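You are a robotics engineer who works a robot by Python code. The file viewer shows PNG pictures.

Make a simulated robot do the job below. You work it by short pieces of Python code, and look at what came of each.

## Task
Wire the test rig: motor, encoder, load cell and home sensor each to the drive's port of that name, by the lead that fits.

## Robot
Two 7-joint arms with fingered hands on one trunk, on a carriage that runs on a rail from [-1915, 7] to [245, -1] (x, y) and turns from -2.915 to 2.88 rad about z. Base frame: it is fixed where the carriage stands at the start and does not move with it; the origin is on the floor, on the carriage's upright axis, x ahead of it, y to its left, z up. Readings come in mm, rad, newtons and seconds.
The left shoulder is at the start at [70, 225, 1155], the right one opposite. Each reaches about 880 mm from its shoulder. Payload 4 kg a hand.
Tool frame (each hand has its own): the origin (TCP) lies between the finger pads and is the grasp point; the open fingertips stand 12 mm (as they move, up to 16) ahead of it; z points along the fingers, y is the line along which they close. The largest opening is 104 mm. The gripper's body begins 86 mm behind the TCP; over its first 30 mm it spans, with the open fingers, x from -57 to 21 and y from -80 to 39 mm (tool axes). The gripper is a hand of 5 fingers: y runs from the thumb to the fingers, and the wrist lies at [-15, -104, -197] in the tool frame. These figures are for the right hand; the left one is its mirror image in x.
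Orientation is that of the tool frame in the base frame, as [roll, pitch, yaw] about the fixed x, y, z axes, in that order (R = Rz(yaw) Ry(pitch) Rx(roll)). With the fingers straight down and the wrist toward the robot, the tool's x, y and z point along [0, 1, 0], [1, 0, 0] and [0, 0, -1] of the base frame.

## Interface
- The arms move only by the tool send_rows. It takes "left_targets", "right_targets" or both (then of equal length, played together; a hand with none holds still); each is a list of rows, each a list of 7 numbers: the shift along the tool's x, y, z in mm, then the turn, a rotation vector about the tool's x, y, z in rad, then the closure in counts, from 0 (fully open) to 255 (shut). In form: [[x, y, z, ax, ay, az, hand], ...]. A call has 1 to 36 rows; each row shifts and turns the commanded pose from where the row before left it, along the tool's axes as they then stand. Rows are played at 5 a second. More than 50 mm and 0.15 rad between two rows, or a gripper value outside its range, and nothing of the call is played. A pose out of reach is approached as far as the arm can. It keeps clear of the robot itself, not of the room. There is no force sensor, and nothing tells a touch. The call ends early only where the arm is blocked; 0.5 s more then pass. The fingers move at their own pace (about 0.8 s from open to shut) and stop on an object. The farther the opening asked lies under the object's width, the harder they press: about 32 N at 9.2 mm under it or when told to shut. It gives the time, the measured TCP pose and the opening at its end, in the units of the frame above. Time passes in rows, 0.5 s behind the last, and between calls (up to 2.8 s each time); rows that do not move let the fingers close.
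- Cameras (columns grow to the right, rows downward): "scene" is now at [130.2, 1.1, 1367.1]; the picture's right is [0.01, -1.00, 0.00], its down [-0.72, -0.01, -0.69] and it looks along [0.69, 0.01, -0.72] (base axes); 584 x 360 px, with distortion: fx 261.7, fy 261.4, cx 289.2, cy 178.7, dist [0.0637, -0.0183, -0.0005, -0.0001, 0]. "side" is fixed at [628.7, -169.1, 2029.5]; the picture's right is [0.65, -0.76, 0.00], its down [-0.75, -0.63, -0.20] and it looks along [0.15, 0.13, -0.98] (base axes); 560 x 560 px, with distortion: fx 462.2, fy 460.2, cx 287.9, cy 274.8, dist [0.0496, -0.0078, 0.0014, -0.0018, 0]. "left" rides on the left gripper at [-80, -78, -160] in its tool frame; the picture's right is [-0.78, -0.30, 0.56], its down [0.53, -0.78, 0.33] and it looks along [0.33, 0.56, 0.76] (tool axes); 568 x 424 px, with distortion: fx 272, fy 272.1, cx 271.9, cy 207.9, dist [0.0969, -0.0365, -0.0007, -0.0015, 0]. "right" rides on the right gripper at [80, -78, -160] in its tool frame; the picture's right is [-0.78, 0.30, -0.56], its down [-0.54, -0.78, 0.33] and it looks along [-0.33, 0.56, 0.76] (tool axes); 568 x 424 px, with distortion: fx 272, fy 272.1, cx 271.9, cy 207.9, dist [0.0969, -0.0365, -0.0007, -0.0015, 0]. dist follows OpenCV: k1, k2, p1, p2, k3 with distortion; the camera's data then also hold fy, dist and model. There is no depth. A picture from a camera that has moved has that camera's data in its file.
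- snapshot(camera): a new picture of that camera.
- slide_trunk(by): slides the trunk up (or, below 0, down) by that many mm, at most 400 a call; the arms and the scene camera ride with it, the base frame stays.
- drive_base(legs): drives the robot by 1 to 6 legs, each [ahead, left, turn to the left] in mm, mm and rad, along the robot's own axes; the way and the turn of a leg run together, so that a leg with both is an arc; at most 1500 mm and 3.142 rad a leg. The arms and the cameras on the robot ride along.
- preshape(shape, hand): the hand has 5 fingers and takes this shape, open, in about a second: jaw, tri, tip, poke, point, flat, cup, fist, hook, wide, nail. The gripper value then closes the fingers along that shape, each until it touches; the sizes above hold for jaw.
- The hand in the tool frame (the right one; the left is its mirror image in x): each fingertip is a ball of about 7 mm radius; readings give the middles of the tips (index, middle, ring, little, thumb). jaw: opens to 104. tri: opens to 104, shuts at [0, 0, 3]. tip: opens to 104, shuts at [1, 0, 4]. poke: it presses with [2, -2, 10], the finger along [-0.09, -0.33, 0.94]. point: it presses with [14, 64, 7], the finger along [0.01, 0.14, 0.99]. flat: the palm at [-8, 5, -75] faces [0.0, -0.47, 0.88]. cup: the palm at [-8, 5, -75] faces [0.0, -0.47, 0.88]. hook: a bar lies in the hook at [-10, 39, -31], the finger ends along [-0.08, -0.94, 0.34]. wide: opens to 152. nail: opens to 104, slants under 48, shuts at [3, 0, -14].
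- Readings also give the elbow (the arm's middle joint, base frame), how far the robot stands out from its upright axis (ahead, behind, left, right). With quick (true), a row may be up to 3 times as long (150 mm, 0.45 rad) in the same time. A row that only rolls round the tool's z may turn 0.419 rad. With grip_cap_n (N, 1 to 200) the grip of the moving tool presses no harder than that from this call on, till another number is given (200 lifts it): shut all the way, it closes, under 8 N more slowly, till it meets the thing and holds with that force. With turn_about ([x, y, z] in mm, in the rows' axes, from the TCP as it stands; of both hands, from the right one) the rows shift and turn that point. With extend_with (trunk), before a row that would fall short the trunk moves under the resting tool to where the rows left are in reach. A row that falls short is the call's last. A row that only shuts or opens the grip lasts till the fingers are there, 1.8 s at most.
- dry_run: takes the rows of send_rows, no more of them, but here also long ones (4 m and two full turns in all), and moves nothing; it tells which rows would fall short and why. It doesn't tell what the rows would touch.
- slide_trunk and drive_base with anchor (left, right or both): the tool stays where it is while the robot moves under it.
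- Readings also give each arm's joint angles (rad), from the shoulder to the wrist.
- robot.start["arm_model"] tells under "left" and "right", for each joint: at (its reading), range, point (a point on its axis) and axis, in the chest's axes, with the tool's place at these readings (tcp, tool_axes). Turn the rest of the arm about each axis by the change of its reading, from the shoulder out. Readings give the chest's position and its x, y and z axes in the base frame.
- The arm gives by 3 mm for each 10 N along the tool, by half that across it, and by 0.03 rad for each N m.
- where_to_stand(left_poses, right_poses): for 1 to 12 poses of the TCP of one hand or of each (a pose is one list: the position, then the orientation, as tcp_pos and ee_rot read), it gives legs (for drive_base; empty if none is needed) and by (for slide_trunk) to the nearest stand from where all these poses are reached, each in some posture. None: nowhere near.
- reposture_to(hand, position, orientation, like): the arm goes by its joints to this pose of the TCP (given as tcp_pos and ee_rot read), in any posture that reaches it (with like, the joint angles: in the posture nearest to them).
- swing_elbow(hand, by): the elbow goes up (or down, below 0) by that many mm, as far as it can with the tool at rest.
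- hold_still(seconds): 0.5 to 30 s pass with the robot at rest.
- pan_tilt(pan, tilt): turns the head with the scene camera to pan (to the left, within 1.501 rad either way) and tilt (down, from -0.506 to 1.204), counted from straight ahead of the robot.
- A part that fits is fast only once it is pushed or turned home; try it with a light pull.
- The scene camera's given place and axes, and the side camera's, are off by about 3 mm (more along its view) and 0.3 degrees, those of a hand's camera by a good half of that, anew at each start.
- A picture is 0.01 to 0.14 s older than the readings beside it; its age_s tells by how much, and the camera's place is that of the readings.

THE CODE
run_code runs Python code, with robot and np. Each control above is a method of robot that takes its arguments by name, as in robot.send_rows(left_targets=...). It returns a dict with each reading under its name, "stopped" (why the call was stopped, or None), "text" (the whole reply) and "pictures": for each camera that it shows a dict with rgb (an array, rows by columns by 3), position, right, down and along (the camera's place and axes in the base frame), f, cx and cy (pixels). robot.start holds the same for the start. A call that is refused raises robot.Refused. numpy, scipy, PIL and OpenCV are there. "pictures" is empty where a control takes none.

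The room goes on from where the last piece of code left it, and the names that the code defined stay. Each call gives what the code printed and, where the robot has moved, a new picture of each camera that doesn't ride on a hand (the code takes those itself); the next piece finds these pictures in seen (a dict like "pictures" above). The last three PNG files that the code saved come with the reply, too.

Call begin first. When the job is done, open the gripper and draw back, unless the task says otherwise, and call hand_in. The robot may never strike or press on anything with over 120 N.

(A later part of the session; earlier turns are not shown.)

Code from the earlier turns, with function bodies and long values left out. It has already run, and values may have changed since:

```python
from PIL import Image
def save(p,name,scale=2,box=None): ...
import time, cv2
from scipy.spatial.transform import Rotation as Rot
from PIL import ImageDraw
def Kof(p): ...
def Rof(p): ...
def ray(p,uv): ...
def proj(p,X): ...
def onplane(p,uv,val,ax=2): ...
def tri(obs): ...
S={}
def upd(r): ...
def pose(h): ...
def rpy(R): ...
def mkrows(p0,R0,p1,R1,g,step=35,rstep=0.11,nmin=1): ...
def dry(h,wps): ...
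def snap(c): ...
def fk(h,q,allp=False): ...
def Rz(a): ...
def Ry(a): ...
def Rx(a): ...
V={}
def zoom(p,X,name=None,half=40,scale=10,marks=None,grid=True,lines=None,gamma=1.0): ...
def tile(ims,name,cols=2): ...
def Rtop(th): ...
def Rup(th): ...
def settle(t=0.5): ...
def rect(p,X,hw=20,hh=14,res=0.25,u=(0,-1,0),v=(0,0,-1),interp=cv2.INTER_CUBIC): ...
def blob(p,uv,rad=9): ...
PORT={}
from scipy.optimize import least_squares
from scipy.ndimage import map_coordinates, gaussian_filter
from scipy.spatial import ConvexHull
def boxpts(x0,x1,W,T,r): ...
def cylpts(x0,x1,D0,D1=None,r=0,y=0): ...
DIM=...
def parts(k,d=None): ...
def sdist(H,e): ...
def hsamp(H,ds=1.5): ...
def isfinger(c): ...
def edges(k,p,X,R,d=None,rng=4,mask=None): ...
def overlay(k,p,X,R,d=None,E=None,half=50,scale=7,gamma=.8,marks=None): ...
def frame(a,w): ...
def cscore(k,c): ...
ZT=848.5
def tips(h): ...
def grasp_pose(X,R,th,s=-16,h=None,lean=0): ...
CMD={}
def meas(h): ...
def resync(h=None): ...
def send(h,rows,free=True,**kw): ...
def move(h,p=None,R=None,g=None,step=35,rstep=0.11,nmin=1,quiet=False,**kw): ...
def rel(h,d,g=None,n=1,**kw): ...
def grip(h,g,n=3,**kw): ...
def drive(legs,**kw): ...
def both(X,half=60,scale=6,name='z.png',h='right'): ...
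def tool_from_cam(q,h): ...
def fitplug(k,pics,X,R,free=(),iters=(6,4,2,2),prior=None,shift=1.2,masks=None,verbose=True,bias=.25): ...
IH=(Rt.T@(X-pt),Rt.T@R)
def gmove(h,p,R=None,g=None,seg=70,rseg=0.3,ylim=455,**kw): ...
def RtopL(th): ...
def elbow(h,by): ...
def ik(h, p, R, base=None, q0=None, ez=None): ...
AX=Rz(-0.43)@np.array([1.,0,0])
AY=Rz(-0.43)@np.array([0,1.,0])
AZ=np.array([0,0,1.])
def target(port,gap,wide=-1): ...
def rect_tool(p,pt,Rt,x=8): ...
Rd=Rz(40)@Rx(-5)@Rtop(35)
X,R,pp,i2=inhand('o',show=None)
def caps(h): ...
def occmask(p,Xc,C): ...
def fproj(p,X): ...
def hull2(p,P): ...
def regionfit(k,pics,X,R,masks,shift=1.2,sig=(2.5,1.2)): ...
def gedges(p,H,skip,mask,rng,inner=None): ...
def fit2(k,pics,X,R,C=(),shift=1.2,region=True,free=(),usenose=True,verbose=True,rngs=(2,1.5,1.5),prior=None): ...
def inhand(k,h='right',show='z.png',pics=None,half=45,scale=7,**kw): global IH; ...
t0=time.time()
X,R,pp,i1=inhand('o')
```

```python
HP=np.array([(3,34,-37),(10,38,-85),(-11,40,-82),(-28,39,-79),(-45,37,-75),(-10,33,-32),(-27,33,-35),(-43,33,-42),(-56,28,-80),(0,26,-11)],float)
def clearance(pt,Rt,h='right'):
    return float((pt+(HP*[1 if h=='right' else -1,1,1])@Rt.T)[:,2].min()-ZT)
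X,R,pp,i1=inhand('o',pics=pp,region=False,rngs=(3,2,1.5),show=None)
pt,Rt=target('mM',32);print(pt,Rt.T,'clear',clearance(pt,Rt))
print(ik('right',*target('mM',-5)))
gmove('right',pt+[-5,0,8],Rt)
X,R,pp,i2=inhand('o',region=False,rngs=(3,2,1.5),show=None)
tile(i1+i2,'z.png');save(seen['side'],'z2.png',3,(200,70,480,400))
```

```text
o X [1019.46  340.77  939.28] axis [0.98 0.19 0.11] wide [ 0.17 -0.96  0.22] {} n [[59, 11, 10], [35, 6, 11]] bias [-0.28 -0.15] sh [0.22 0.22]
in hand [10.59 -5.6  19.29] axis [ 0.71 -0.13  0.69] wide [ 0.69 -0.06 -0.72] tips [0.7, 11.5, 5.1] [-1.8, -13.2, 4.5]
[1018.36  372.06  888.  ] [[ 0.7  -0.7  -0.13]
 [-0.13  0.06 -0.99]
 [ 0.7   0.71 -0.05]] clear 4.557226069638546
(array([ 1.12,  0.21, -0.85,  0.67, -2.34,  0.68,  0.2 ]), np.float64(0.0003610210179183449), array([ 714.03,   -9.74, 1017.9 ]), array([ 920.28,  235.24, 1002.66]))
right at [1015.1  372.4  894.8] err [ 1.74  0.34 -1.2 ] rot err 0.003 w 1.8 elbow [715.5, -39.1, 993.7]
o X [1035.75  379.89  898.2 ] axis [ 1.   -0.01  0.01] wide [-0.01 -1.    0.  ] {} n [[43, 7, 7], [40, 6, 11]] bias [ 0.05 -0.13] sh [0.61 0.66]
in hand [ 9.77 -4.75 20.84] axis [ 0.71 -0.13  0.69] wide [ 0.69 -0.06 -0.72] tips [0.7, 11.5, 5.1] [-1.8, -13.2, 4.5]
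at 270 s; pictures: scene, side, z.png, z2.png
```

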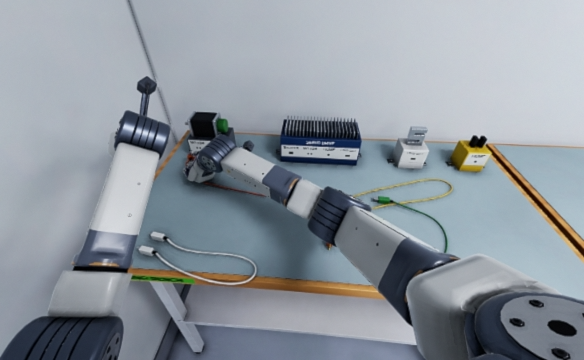

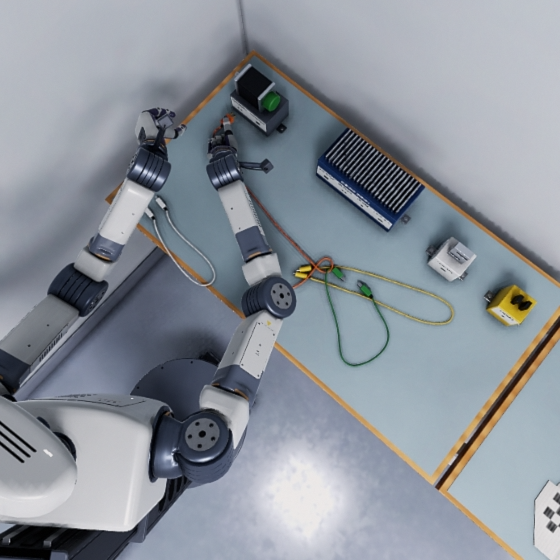

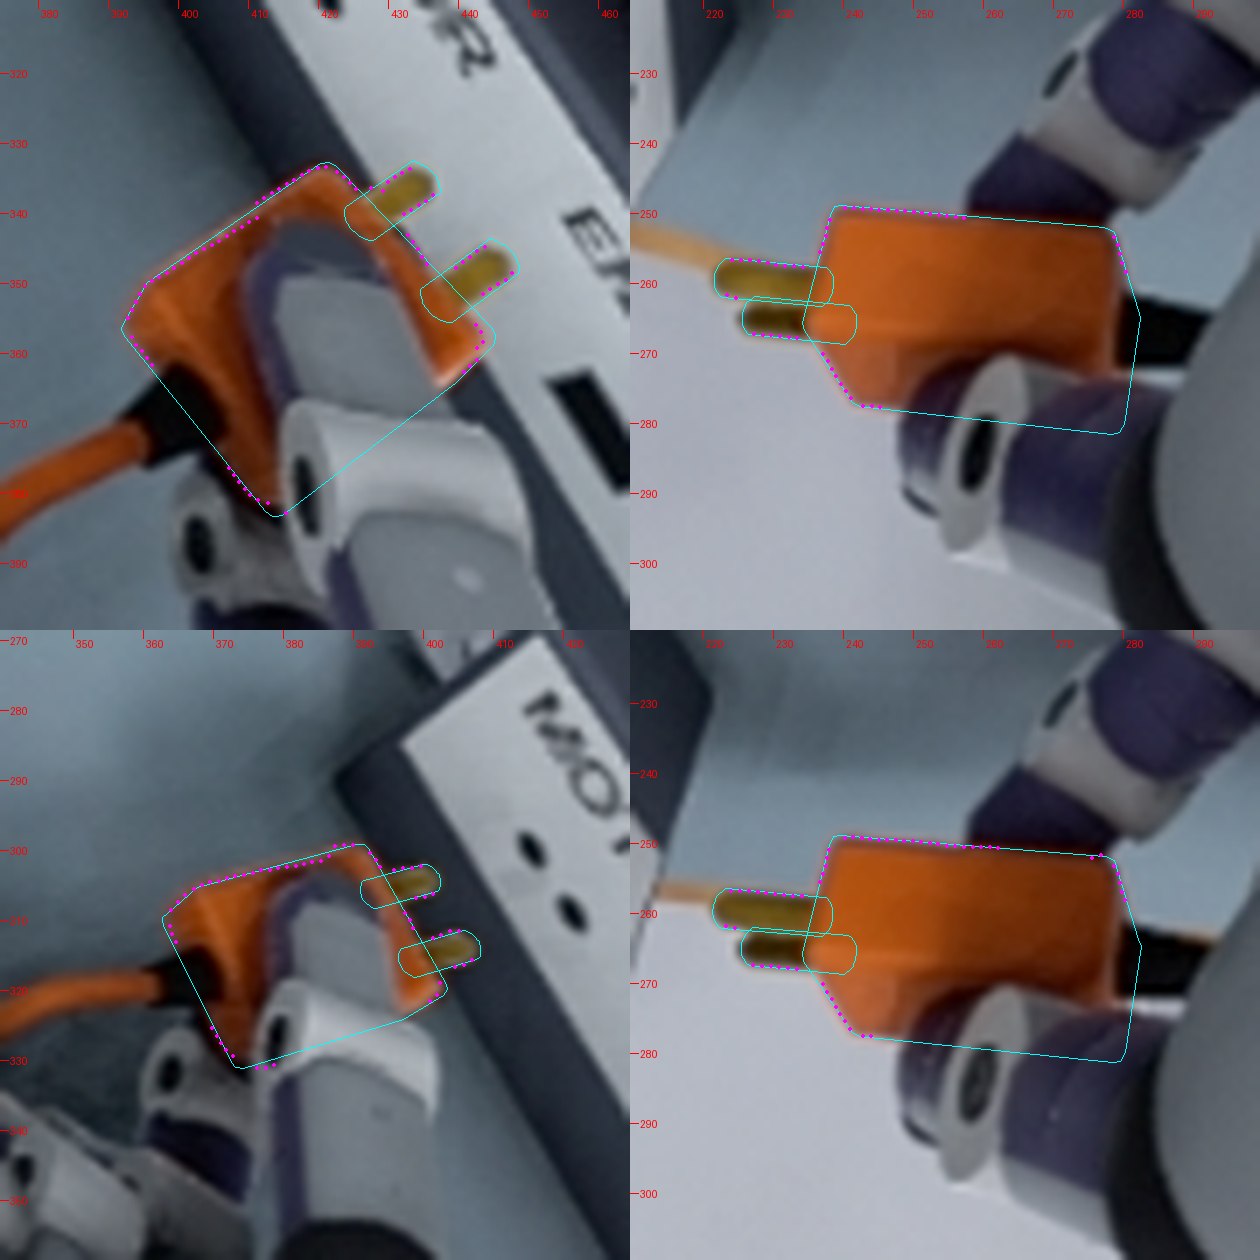

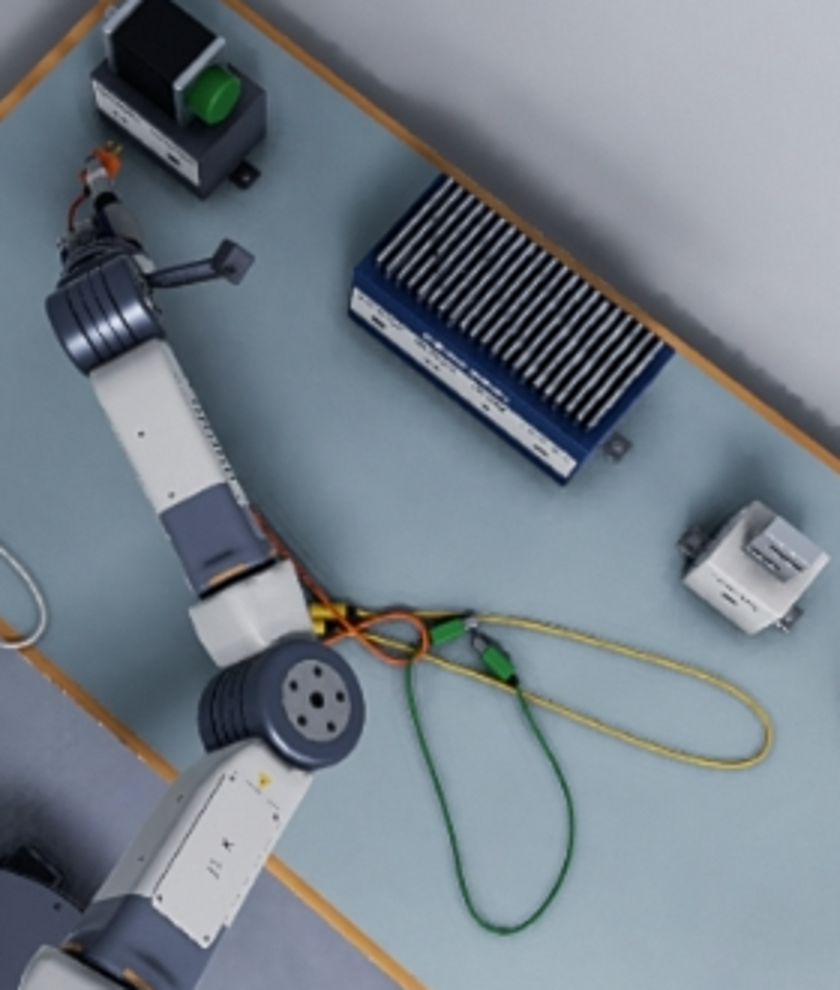

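```python
ZP=892.5
for n,y in dict(dL=-104.3,dH=-43.5,dM=16.3,dE=76.0,lc=-304.3,hs=-484.3,mE=312.9,mM=377.9).items(): PORT[n]=np.array([1069.2+.0075*y,y,ZP])
for n in('dM','mM'): PORT[n+'1']=PORT[n]-5*AY;PORT[n+'2']=PORT[n]+5*AY
HOLE=dict(dL=(13.6,6.1),lc=(13.6,6.1),dE=(13.3,9.6),mE=(13.3,9.6),dH=(7.1,),hs=(7.1,),dM1=(5.6,),dM2=(5.6,),mM1=(5.6,),mM2=(5.6,))
def holepts(n):
    h=HOLE[n]
    if len(h)==1: a=np.linspace(0,2*np.pi,24,endpoint=False);q=np.c_[np.cos(a),np.sin(a)]*h[0]/2
    else: q=np.array([(1,1),(1,-1),(-1,-1),(-1,1)])*np.array(h)/2
    return PORT[n]+q[:,:1]*AY+q[:,1:]*AZ
def register(p,names,skip=(),verbose=True):
    # shift the camera so that the drawn holes fall on the seen ones
    p=dict(p);base=np.array(p.get('pos0',p['position']));p['position']=base;p['_R']=Rof(p)
    g=p['rgb'].astype(float).mean(2);Hh,Ww=g.shape
    names=[n for n in names if (lambda u:8<u[0]<Ww-8 and 8<u[1]<Hh-8)(proj(p,PORT[n])) and (PORT[n]-base)@p['along']>30]
    ins=[];out=[]
    for n in names:
        Q=holepts(n);c=PORT[n]
        for s in(0,.4,.7): ins.append(c+(np.vstack([Q,(Q+np.roll(Q,1,0))/2])[::1 if len(Q)==4 else 6]-c)*s)
        Q2=np.vstack([Q,(Q+np.roll(Q,1,0))/2])[::1 if len(Q)==4 else 6]-c;out.append(c+Q2+1.5*Q2/np.linalg.norm(Q2,axis=1)[:,None])
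    ui=fproj(p,np.vstack(ins));uo=fproj(p,np.vstack(out));best=None
    for du in np.arange(-7,7.1,.5):
        for dv in np.arange(-7,7.1,.5):
            s=map_coordinates(g,[uo[:,1]+dv,uo[:,0]+du],order=1).mean()-map_coordinates(g,[ui[:,1]+dv,ui[:,0]+du],order=1).mean()-.25*(du*du+dv*dv)
            if best is None or s>best[0]: best=(s,du,dv)
    off=np.array(best[1:]);mask=np.zeros(g.shape,bool);E={}
    for n in names:
        H=hull2(p,holepts(n))+off;c=H.mean(0)
        if len(HOLE[n])==1:
            b=blob(p,c,rad=int(np.abs(H-c).max()+4))
            if b is not None and np.linalg.norm(b-c)<2 and not any(sdist(h,b[None])[0]<3.5 for h in skip): E[n]=b
        else: E[n]=gedges(p,H,list(skip),mask,1.5)
    def res(z):
        pp=dict(p,position=base+z[:3]);o=[z[:3]/1.5,z[3:]/.4]
        for i,(n,e) in enumerate(E.items()):
            w=1 if i==0 or n[:2]==names[0][:2] else .3
            if e.ndim==1: o.append(w*(fproj(pp,PORT[n][None])[0]-e)/.15)
            elif len(e): r_=(sdist(hull2(pp,holepts(n)),e)-z[3])/.3;o.append(w*np.sign(r_)*np.sqrt(2*(np.sqrt(1+r_**2)-1))*.7)
        return np.concatenate(o)
    s=least_squares(res,np.zeros(4));p['position']=base+s.x[:3];p['pos0']=p['position'];p['holes']=names
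    if verbose: print(' reg',s.x,{n:len(e) for n,e in E.items()},'cost %.1f'%s.cost)
    return p
def measure(k,port,names,h='right',wide=-1,show='z.png',region=False,cams=('left','right'),half=45,scale=7,**kw):
    global IH,LAST
    settle();pics=[snap(c) for c in cams];pt,Rt=CMD[h];X,R=pt+Rt@IH[0],Rt@IH[1]
    body,nose,boot=parts(k)
    pics=[register(p,names,[hull2(p,X+q@R.T) for q in[body]+nose]) for p in pics]
    X,R,d,pp,E=fit2(k,pics,X,R,caps(h),shift=.15,region=region,rngs=(3,2,1.5),**kw)
    IH=(Rt.T@(X-pt),Rt.T@R);tip=X+R[:,0]*DIM[k]['nl']-PORT[port];B=np.c_[AX,AY,AZ]
    ang=np.degrees(Rot.from_matrix(R@frame(AX,wide*AY).T).as_rotvec())
    print('TIP off port (x,y,z)',B.T@tip,'gap %.1f'%(-(X-PORT[port])@AX),'roll,pitch,yaw',ang,'IH',IH[0],'tips',S[h+'_fingertips'][0],S[h+'_fingertips'][4])
    ims=[]
    for p,e in zip(pp,E):
        im=overlay(k,p,X,R,d,e,half=half,scale=scale,ctr=X+R[:,0]*2);x0,y0=im.info['o'];dr=ImageDraw.Draw(im)
        for n in p['holes']:
            H=hull2(p,holepts(n));H=[((a[0]-x0+.5)*scale,(a[1]-y0+.5)*scale) for a in H];dr.line(H+H[:1],fill=(255,0,0))
        ims.append(im)
    if show: tile(ims,show)
    LAST=(X,R,pp,ims);return B.T@tip,ang,ims
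def overlay(k,p,X,R,d=None,E=None,half=50,scale=7,gamma=.8,marks=None,ctr=None):
    body,nose,boot=parts(k,d);im=zoom(p,X-R[:,0]*12 if ctr is None else ctr,half=half,scale=scale,gamma=gamma,marks=marks);x0,y0=im.info['o'];dr=ImageDraw.Draw(im)
    T=lambda q:((q[0]-x0+.5)*scale,(q[1]-y0+.5)*scale)
    for q in [body]+nose:
        H=hull2(p,X+q@R.T);dr.line([T(a) for a in H]+[T(H[0])],fill=(0,255,255))
    for e in (E if E is not None else []):
        x,y=T(e);dr.ellipse([x-1.2,y-1.2,x+1.2,y+1.2],fill=(255,0,255))
    return im
NM=['mM1','mM2']
pt,Rt=target('mM',22);print('clear',clearance(pt,Rt))
move('right',pt+[0,0,2],Rt,step=6)
measure('o','mM',NM)
```

```text
clear 6.809835646218744
right at [1027.7  371.2  890.6] err [-0.28  0.89 -1.57] rot err 0.004 w 1.8 elbow [719.9, -34.1, 998.4]
 reg [ 1.23 -2.3   0.93  0.  ] {'mM1': 2, 'mM2': 2} cost 2.0
 reg [ 1.24 -0.48  0.6   0.  ] {'mM1': 2, 'mM2': 2} cost 0.6
o X [1049.79  375.53  895.13] axis [ 1.   -0.01  0.  ] wide [-0.01 -1.    0.01] {} n [[39, 4, 3], [37, 5, 12]] bias [-0.17 -0.16] sh [0.12 0.12]
TIP off port (x,y,z) [-10.23  -2.61   2.66] gap 22.2 roll,pitch,yaw [-0.44 -0.14 -0.35] IH [11.4  -5.82 18.72] tips [0.7, 11.5, 5.1] [-1.8, -13.2, 4.5]
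at 276 s; pictures: scene, side, z.png
```

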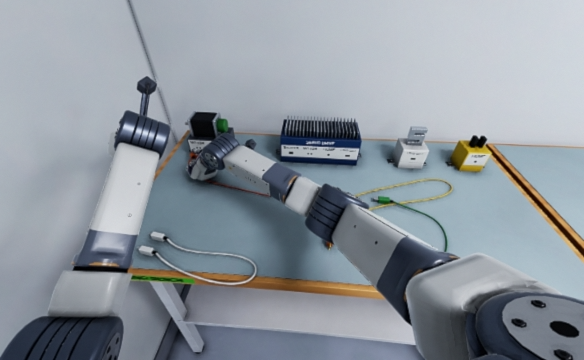

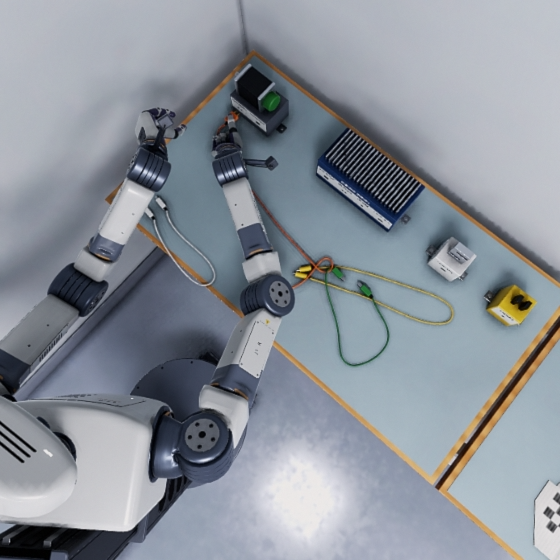

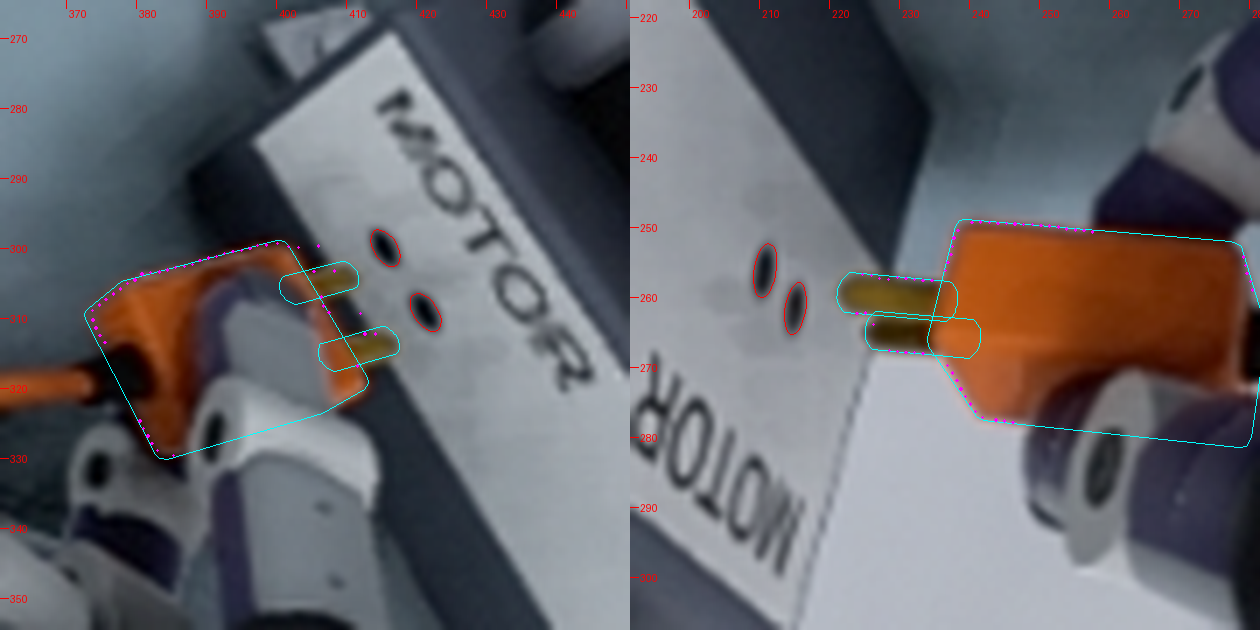

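```python
def nudge(d,h='right',n=2,**kw):
    B=np.c_[AX,AY,AZ];return move(h,CMD[h][0]+B@np.array(d,float),None,nmin=n,free=False,**kw)
nudge((5,2.6,-2.5))
measure('o','mM',NM);
```

```text
right at [1033.3  374.   889. ] err [ 0.36  0.95 -0.36] rot err 0.003 w 1.8 elbow [714.8, -27.6, 1003.4]
 reg [0. 0. 0. 0.] {} cost 0.0
 reg [-0.29  0.23  0.24  0.  ] {'mM1': 2} cost 0.0
o X [1055.71  380.34  891.9 ] axis [ 1.   -0.02  0.01] wide [-0.02 -1.    0.01] {} n [[41, 7, 7], [43, 6, 11]] bias [-0.1 -0.1] sh [0.04 0.04]
TIP off port (x,y,z) [-4.35  2.12 -0.46] gap 16.3 roll,pitch,yaw [-0.37 -0.66 -0.94] IH [10.56 -5.08 20.99] tips [0.7, 11.5, 5.1] [-1.8, -13.2, 4.5]
at 282 s; pictures: scene, side, z.png
```

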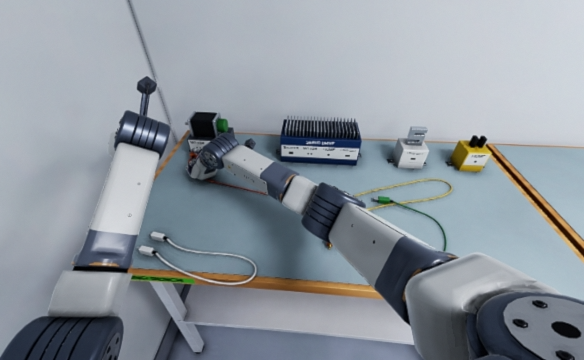

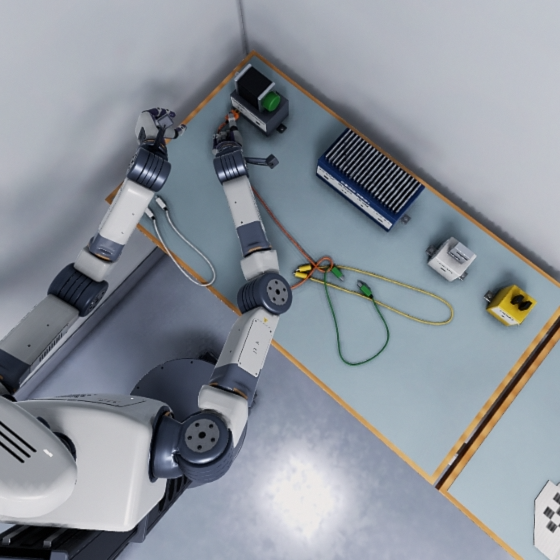

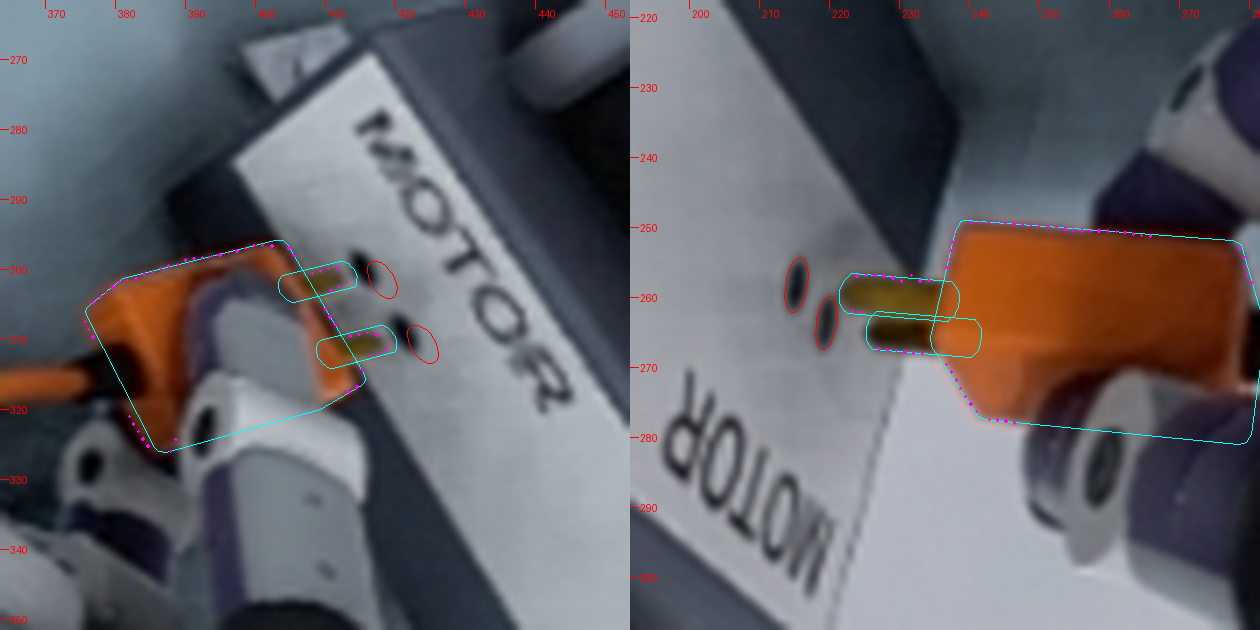

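```python
REF={}
def grid_(port,res=.5):
    a=np.arange(-24,24.01,res);b=np.arange(21,-8.01,-res);A,B=np.meshgrid(a,b)
    return PORT[port]-A[...,None]*AY+B[...,None]*AZ
def tex(p,P,g=None):
    g=p['rgb'].astype(float).mean(2) if g is None else g
    uv=fproj(p,P.reshape(-1,3));return map_coordinates(g,[uv[:,1],uv[:,0]],order=1,mode='nearest').reshape(P.shape[:2]),uv
def hp(t,m):
    l=np.log(t+10);f=lambda s:gaussian_filter(l*m,s)/(gaussian_filter(m*1.,s)+1e-6);return f(1.3)-f(6)
def mkref(port,p,names):
    p=register(p,names);P=grid_(port);REF[port]=(P,tex(p,P)[0])
for port,k,names in(('mM','d0',['mM1','mM2']),('mE','d0',['mE']),('dE','d3',['dE']),('dM','d3',['dM1','dM2']),('dH','c0',['dH']),('dL','b3',['dL']),('lc','b1',['lc']),('hs','b0',['hs'])):
    mkref(port,V[k],names)
tile([Image.fromarray(np.clip(REF[n][1],0,255).astype(np.uint8)).resize((291,177)).convert('RGB') for n in REF],'z2.png',4)
def register2(p,port,hide=(),C=(),verbose=True):
    p=dict(p);base=np.array(p.get('pos0',p['position']));p['position']=base;p['_R']=Rof(p);P,T=REF[port]
    g=p['rgb'].astype(float).mean(2);t,uv=tex(p,P,g)
    m=(uv[:,0]>3)&(uv[:,0]<g.shape[1]-4)&(uv[:,1]>3)&(uv[:,1]<g.shape[0]-4)
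    for h in hide: m&=sdist(h,uv)>4
    om=cv2.dilate(occmask(p,PORT[port],C).astype(np.uint8),np.ones((7,7)))>0
    m&=~om[np.clip(uv[:,1].astype(int),0,g.shape[0]-1),np.clip(uv[:,0].astype(int),0,g.shape[1]-1)]
    m=m.reshape(T.shape);Tr=hp(T,m)[m];Tr=Tr/np.linalg.norm(Tr)
    d=PORT[port]-base;d/=np.linalg.norm(d);e1=np.cross(d,AZ);e1/=np.linalg.norm(e1);e2=np.cross(d,e1)
    def vec(s):
        v=hp(tex(dict(p,position=base+s),P,g)[0],m)[m];return v/np.linalg.norm(v)
    c=[(vec(a*e1+b*e2)@Tr-.003*(a*a+b*b),a,b) for a in np.arange(-5,5.1,1) for b in np.arange(-5,5.1,1)];_,a,b=max(c)
    s=least_squares(lambda z:np.r_[(vec(z)-Tr)*15,z/1.5],a*e1+b*e2,diff_step=None,x_scale=1,jac='3-point',max_nfev=20)
    ncc=vec(s.x)@Tr
    p['position']=base+s.x;p['pos0']=p['position'];p['holes']=[port+'1',port+'2'] if port[1]=='M' else [port]
    if verbose: print(' reg',s.x,'ncc %.2f seen %.2f'%(ncc,m.mean()))
    return p
def measure(k,port,h='right',wide=-1,show='z.png',region=False,cams=('left','right'),half=45,scale=7,pics=None,**kw):
    global IH,LAST,RAW
    if pics is None: settle();pics=[snap(c) for c in cams]
    RAW=pics;pt,Rt=CMD[h];X,R=pt+Rt@IH[0],Rt@IH[1];body,nose,boot=parts(k);C=caps(h)
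    pics=[register2(p,port,[hull2(p,X+q@R.T) for q in[body]+nose],C) for p in pics]
    X,R,d,pp,E=fit2(k,pics,X,R,C,shift=.15,region=region,rngs=(3,2,1.5),verbose=False,**kw)
    IH=(Rt.T@(X-pt),Rt.T@R);tip=X+R[:,0]*DIM[k]['nl']-PORT[port];B=np.c_[AX,AY,AZ]
    ang=np.degrees(Rot.from_matrix(R@frame(AX,wide*AY).T).as_rotvec())
    print('TIP off port (x,y,z)',B.T@tip,'gap %.1f'%(-(X-PORT[port])@AX),'roll,pitch,yaw',ang,'IH',IH[0],'tips',S[h+'_fingertips'][0],S[h+'_fingertips'][4],'n',[len(e) for e in E])
    ims=[]
    for p,e in zip(pp,E):
        im=overlay(k,p,X,R,d,e,half=half,scale=scale,ctr=X-R[:,0]*3);x0,y0=im.info['o'];dr=ImageDraw.Draw(im)
        for n in p['holes']:
            H=hull2(p,holepts(n));H=[((a[0]-x0+.5)*scale,(a[1]-y0+.5)*scale) for a in H];dr.line(H+H[:1],fill=(255,0,0))
        ims.append(im)
    if show: tile(ims,show)
    LAST=(X,R,pp,ims);return B.T@tip,ang,ims
measure('o','mM');
```

```text
reg [0.57 0.45 1.5  0.  ] {'mM1': 2, 'mM2': 2} cost 0.8
 reg [ 0.69 -1.19  1.1  -0.16] {'mE': 66} cost 4.9
 reg [-0.29  1.52 -0.28 -0.13] {'dE': 38} cost 1.5
 reg [-0.78  0.72 -0.23  0.  ] {'dM1': 2, 'dM2': 2} cost 0.9
 reg [ 0.09 -0.36 -0.01  0.  ] {'dH': 2} cost 0.0
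 reg [ 0.44 -0.43 -0.43 -0.12] {'dL': 50} cost 2.4
 reg [ 0.06  0.14 -0.32 -0.07] {'lc': 41} cost 2.2
 reg [-0.8  -0.23 -1.19  0.  ] {'hs': 2} cost 0.5
 reg [ 1.65 -2.17  0.3 ] ncc 0.95 seen 0.87
 reg [ 0.04  1.18 -0.18] ncc 0.93 seen 0.85
TIP off port (x,y,z) [-4.9   0.19  0.23] gap 16.9 roll,pitch,yaw [-0.63  0.01 -0.25] IH [11.5  -5.95 19.07] tips [0.7, 11.5, 5.1] [-1.8, -13.2, 4.5] n [56, 55]
at 287 s; pictures: scene, side, z2.png, z.png
```

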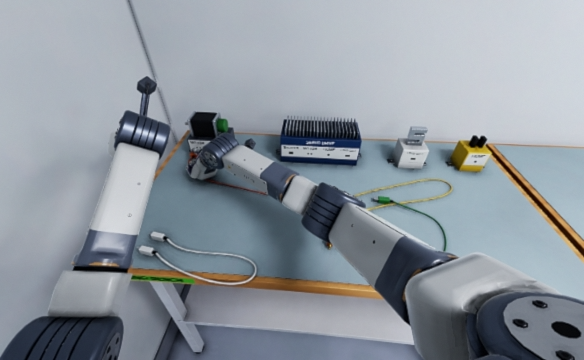

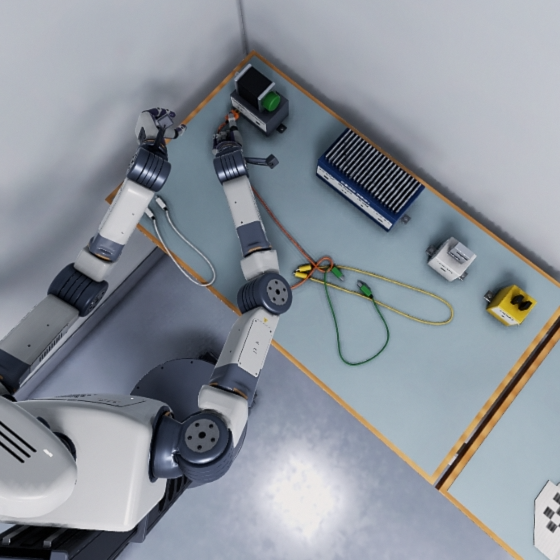

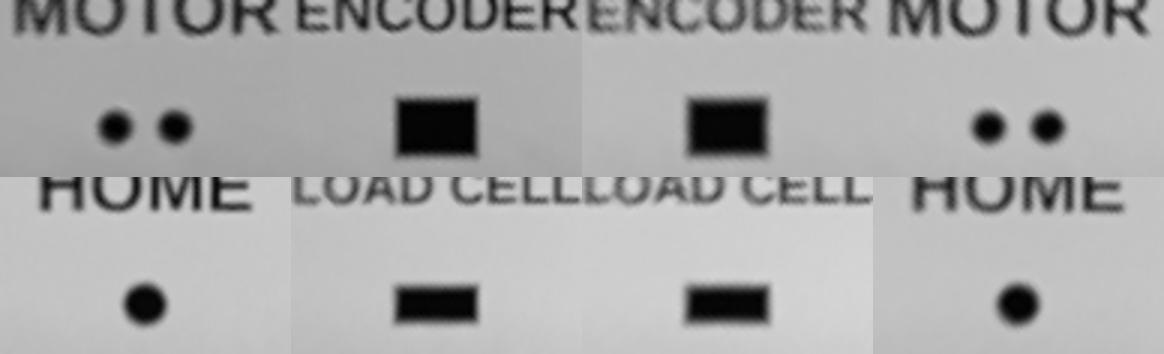

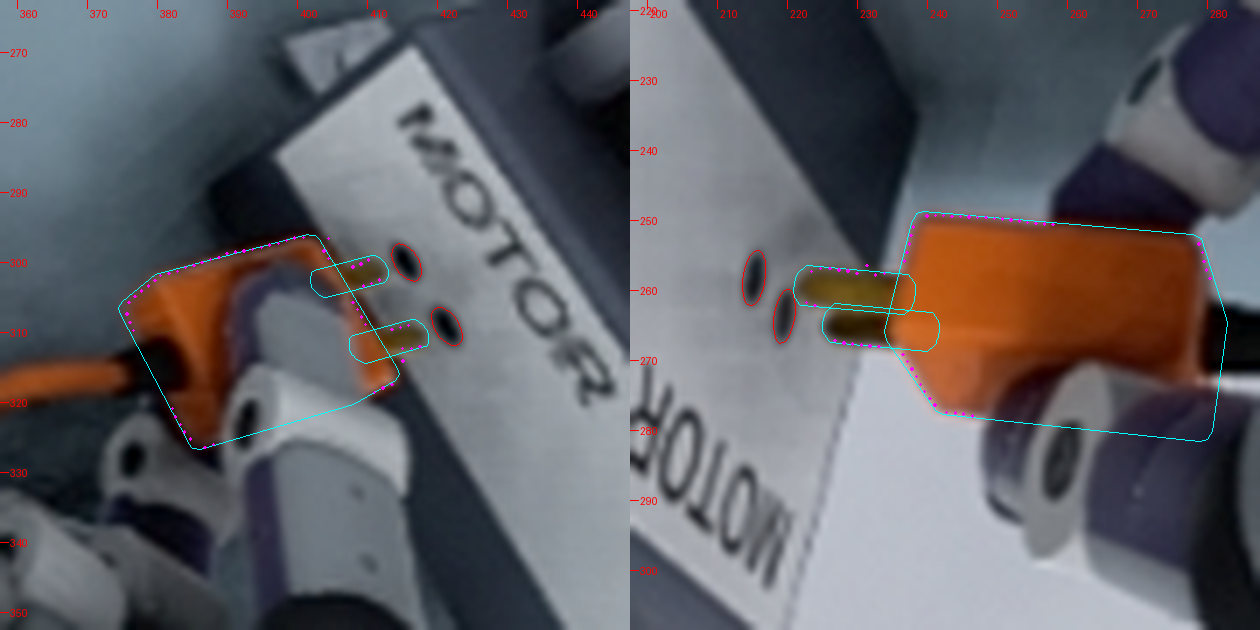

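```python
def grid_(port,res=.5):
    a=np.arange(-26,26.01,res);b=np.arange(25,-8.01,-res);A,B=np.meshgrid(a,b)
    return PORT[port]-A[...,None]*AY+B[...,None]*AZ
import io,contextlib
with contextlib.redirect_stdout(io.StringIO()):
  for port,k,names in(('mM','d0',['mM1','mM2']),('mE','d0',['mE']),('dE','d3',['dE']),('dM','d3',['dM1','dM2']),('dH','c0',['dH']),('dL','b3',['dL']),('lc','b1',['lc']),('hs','b0',['hs'])):
    mkref(port,V[k],names)
nudge((9,-.1,-.1),n=5)
measure('o','mM',usenose=False);
```

```text
right at [1041.3  372.7  888.7] err [-0.64 -0.18 -0.56] rot err 0.002 w 1.8 elbow [719.2, -22.2, 1007.0]
 reg [ 1.3  -2.26  0.64] ncc 0.93 seen 0.71
 reg [ 0.65  0.88 -0.54] ncc 0.86 seen 0.69
TIP off port (x,y,z) [ 2.68  0.71 -1.4 ] gap 9.3 roll,pitch,yaw [0.32 2.62 1.49] IH [10.46 -4.79 18.33] tips [0.7, 11.5, 5.1] [-1.8, -13.2, 4.5] n [40, 40]
at 293 s; pictures: scene, side, z.png
```

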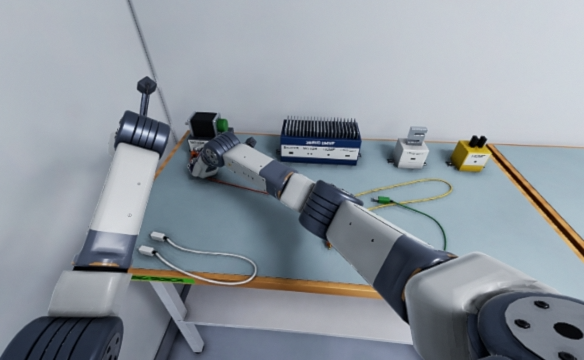

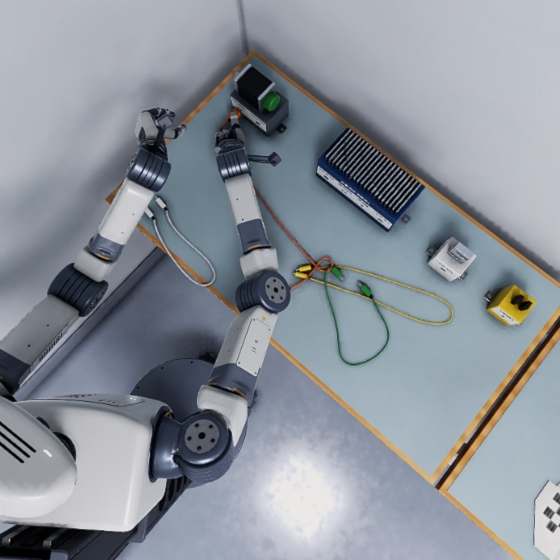

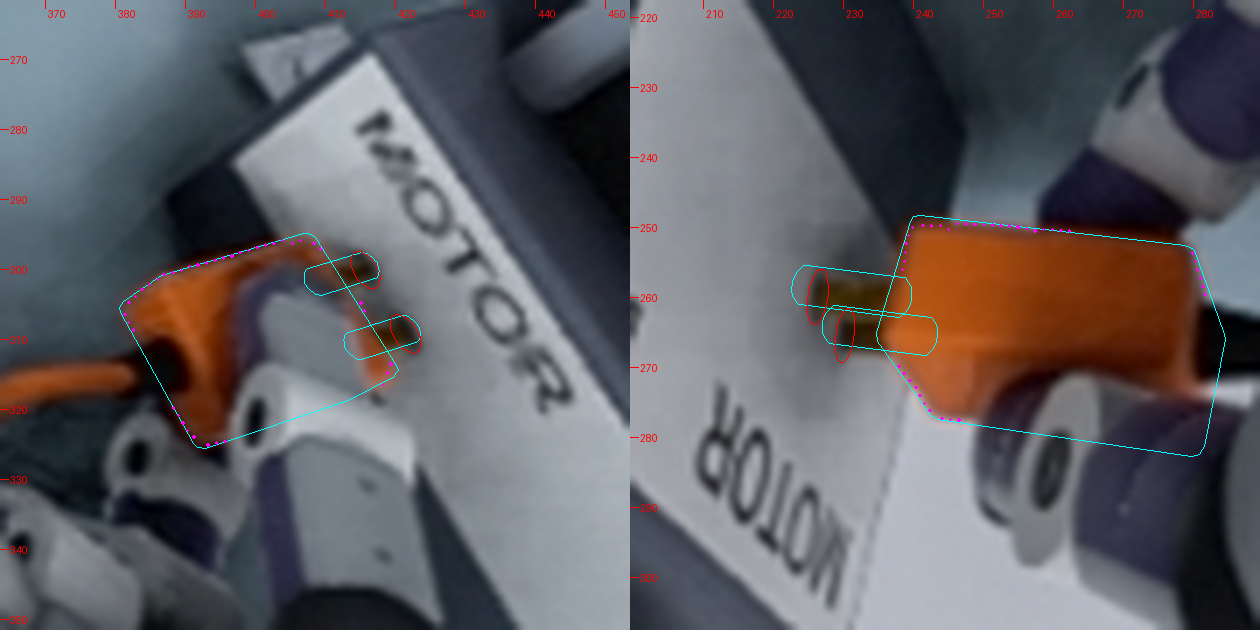

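```python
def push(k,port,d,dy=0,dz=0,h='right',**kw):
    global IH
    nudge((d,dy,dz),h=h,n=max(2,int(abs(d)/1.5)))
    return measure(k,port,h=h,usenose=False,**kw)
push('o','mM',6);
```

```text
right at [1044.3  375.3  889.5] err [-3.64  2.46  0.24] rot err 0.005 w 1.7 elbow [715.6, -15.6, 1008.5]
 reg [ 0.83 -3.94  1.  ] ncc 0.92 seen 0.65
 reg [1.35 1.05 0.23] ncc 0.85 seen 0.60
TIP off port (x,y,z) [5.78 0.2  0.07] gap 6.2 roll,pitch,yaw [-3.15 -4.81 -0.33] IH [ 8.54 -4.32 16.23] tips [6.6, 11.5, 5.8] [-2.3, -11.0, 2.2] n [40, 34]
at 295 s; pictures: scene, side, z.png
```

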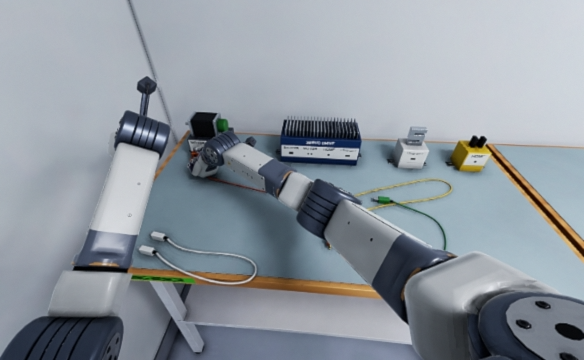

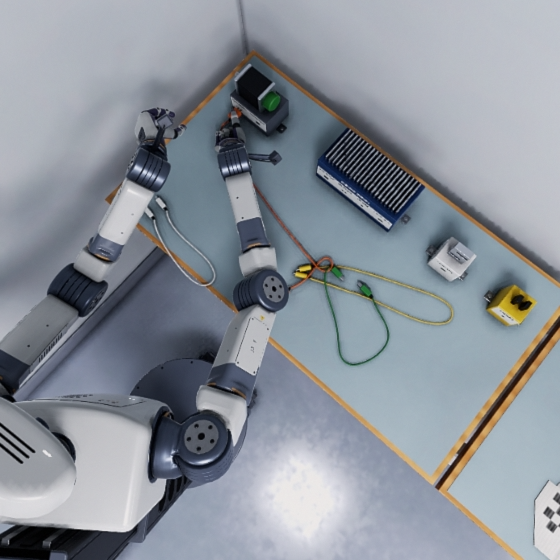

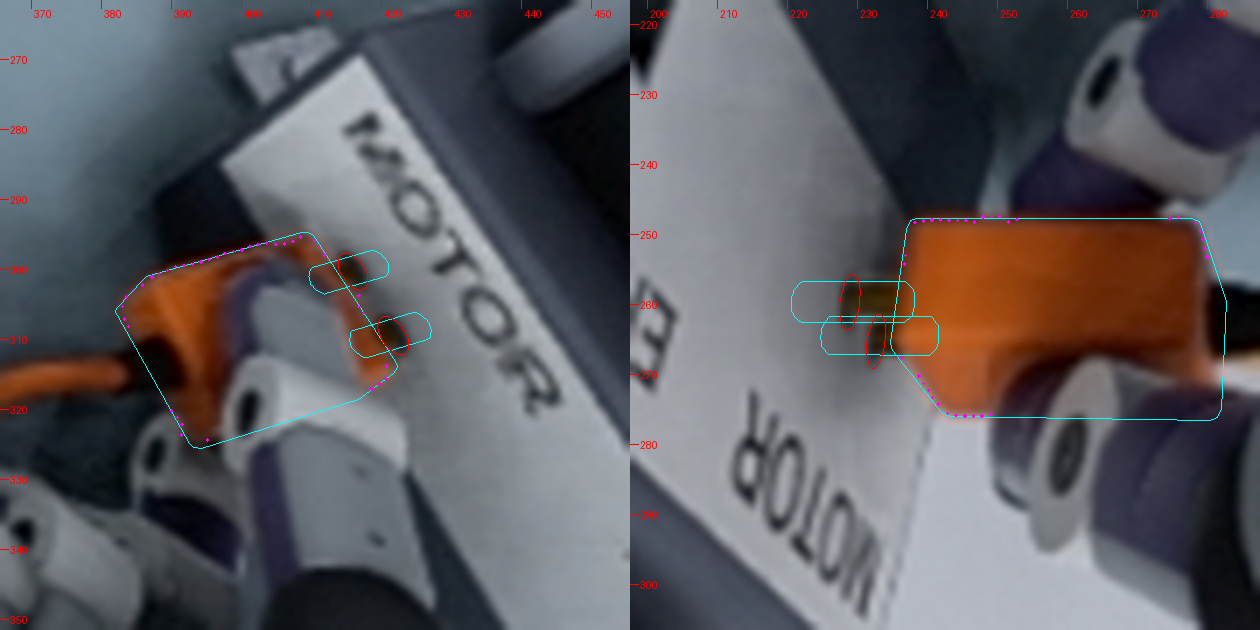

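```python
print(S['text'])
for i in range(2):
    settle(1);print(pose('right')[0]-CMD['right'][0],S['right_fingertips'],S['right_width'])
p=snap('left');q=snap('right')
save(p,'z.png',3,(230,200,568,424));save(q,'z2.png',2)
print(clearance(*pose('right')))
```

```text
t: 294.9
left_tcp_pos: [900.8, 417.9, 1000.8]
left_ee_rot: [3.136, 0.778, 3.138]
left_width: 22.2
left_shape: tri
left_fingertips: [[-8.5, 17.9, 4.3], [9.7, 18.3, 4.5], [25.5, -6.6, -54.9], [36.2, -8.8, -61.9], [0.3, -20.9, 3.2]]
left_joint angles: [1.011, -0.288, -0.452, 1.058, -0.391, -1.332, 1.733]
left_elbow: [457.9, 301.7, 996.7]
right_tcp_pos: [1044.5, 375.2, 889.6]
right_ee_rot: [-1.619, 0.142, -0.774]
right_width: 1.7
right_shape: tip
right_fingertips: [[6.6, 11.5, 5.8], [-8.4, -1.4, -59.2], [-25.2, -3.0, -65.7], [-36.6, -5.7, -71.2], [-2.3, -11.0, 2.2]]
right_joint angles: [1.094, 0.23, -0.845, 0.745, -2.37, 0.707, 0.253]
right_elbow: [713.5, -18.4, 1011.3]
trunk travel left (down, up): [-647.0, 293.0]
robot x, y, heading: [242.3, -0.6, 0.627]
stands out: [885.0, 1999.0, 1499.0, 365.0]
chest position: [243.0, -0.1, 1152.7]
chest axes: [[0.8115, 0.5843, 0.0007], [-0.5843, 0.8115, -0.0007], [-0.001, 0.0002, 1.0]]
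head pan, tilt: [-0.552, 0.698]
[-3.34  2.26  0.34] [[6.6, 11.5, 5.8], [-8.4, -1.4, -59.2], [-25.2, -3.0, -65.7], [-36.6, -5.7, -71.2], [-2.3, -11.0, 2.2]] 1.7
[-3.34  2.16  0.34] [[6.6, 11.5, 5.8], [-8.4, -1.4, -59.2], [-25.2, -3.0, -65.7], [-36.6, -5.7, -71.2], [-2.3, -11.0, 2.2]] 1.7
6.074517244893741
at 297 s; pictures: scene, side, z.png, z2.png
```

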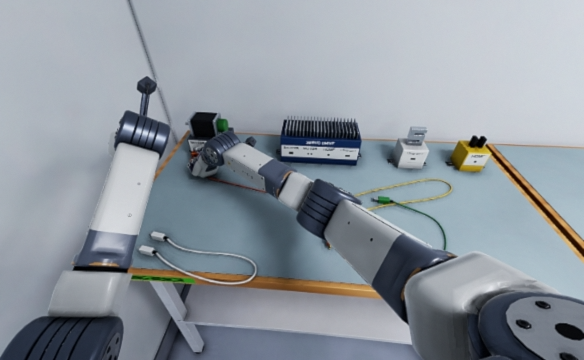

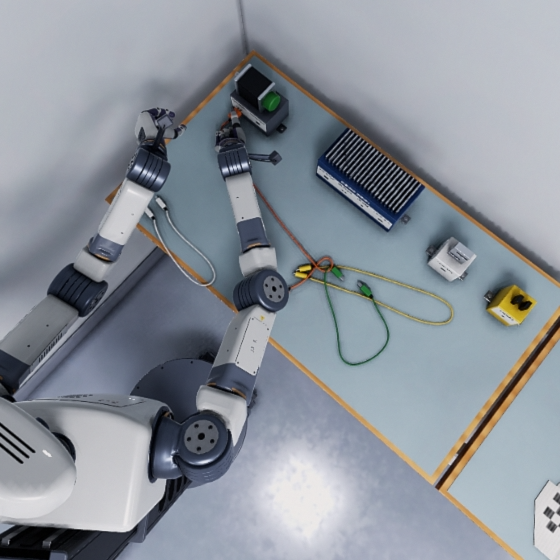

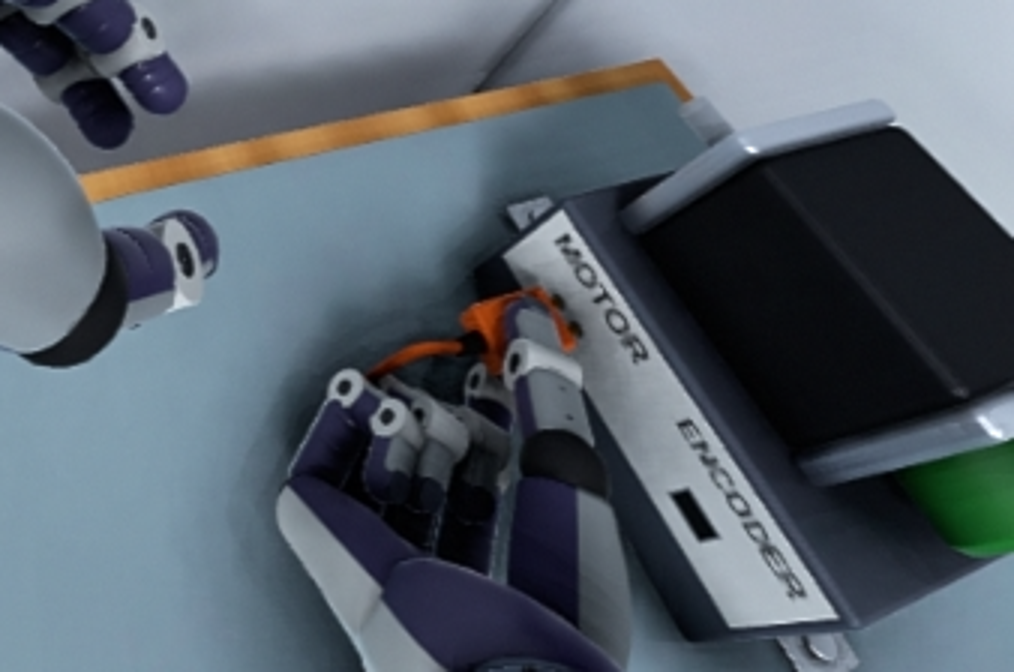

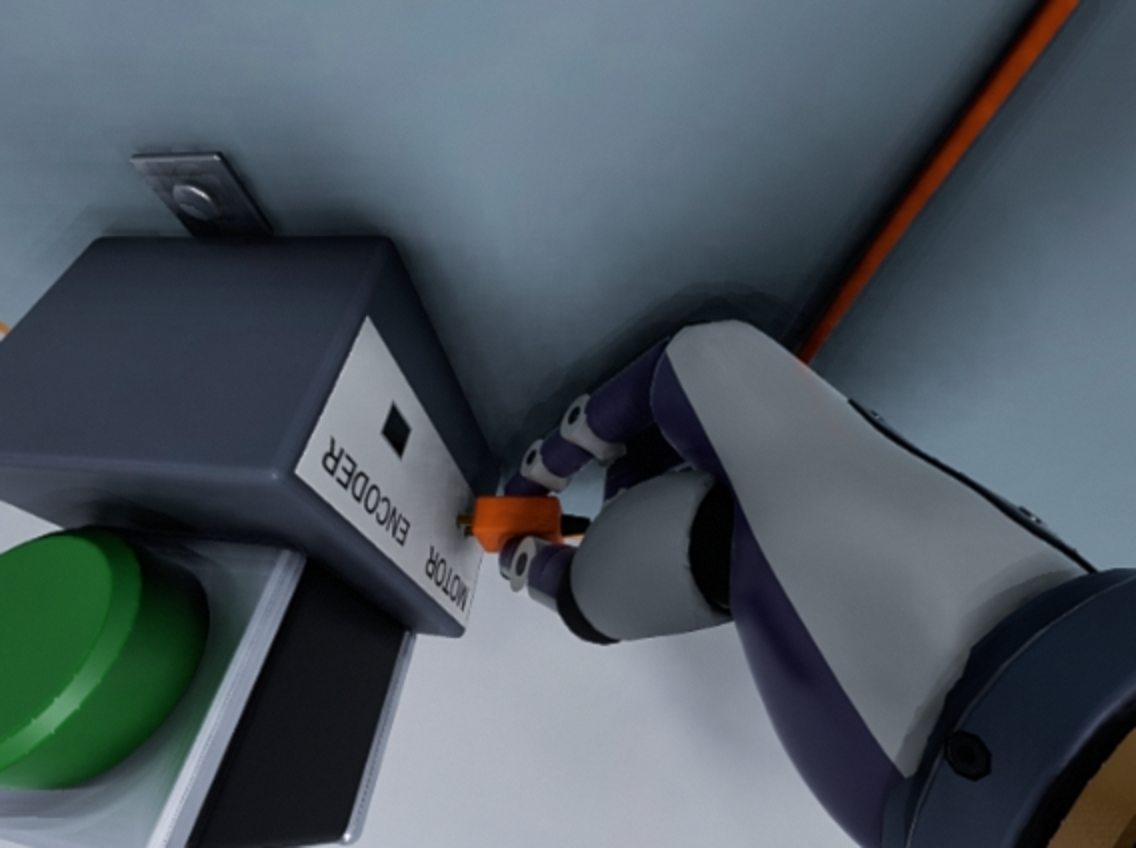

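```python
push('o','mM',4,dy=-1);print(S['robot x, y, heading'],S['right_fingertips'])
```

```text
right at [1046.7  374.1  889.4] err [-5.23  2.29  0.14] rot err 0.006 w 1.6 elbow [712.8, -16.4, 1011.2]
 reg [ 0.75 -3.92  0.99] ncc 0.91 seen 0.62
 reg [ 0.44  0.81 -0.43] ncc 0.83 seen 0.58
TIP off port (x,y,z) [ 8.63 -2.26  1.94] gap 3.2 roll,pitch,yaw [-4.25 -8.03 -4.32] IH [ 8.1  -5.38 14.98] tips [6.6, 11.5, 5.8] [-3.8, -9.7, 2.7] n [32, 29]
[242.3, -0.6, 0.627] [[6.6, 11.5, 5.8], [-8.4, -1.4, -59.2], [-25.2, -3.0, -65.7], [-36.6, -5.7, -71.2], [-3.8, -9.7, 2.7]]
at 299 s; pictures: scene, side, z.png
```

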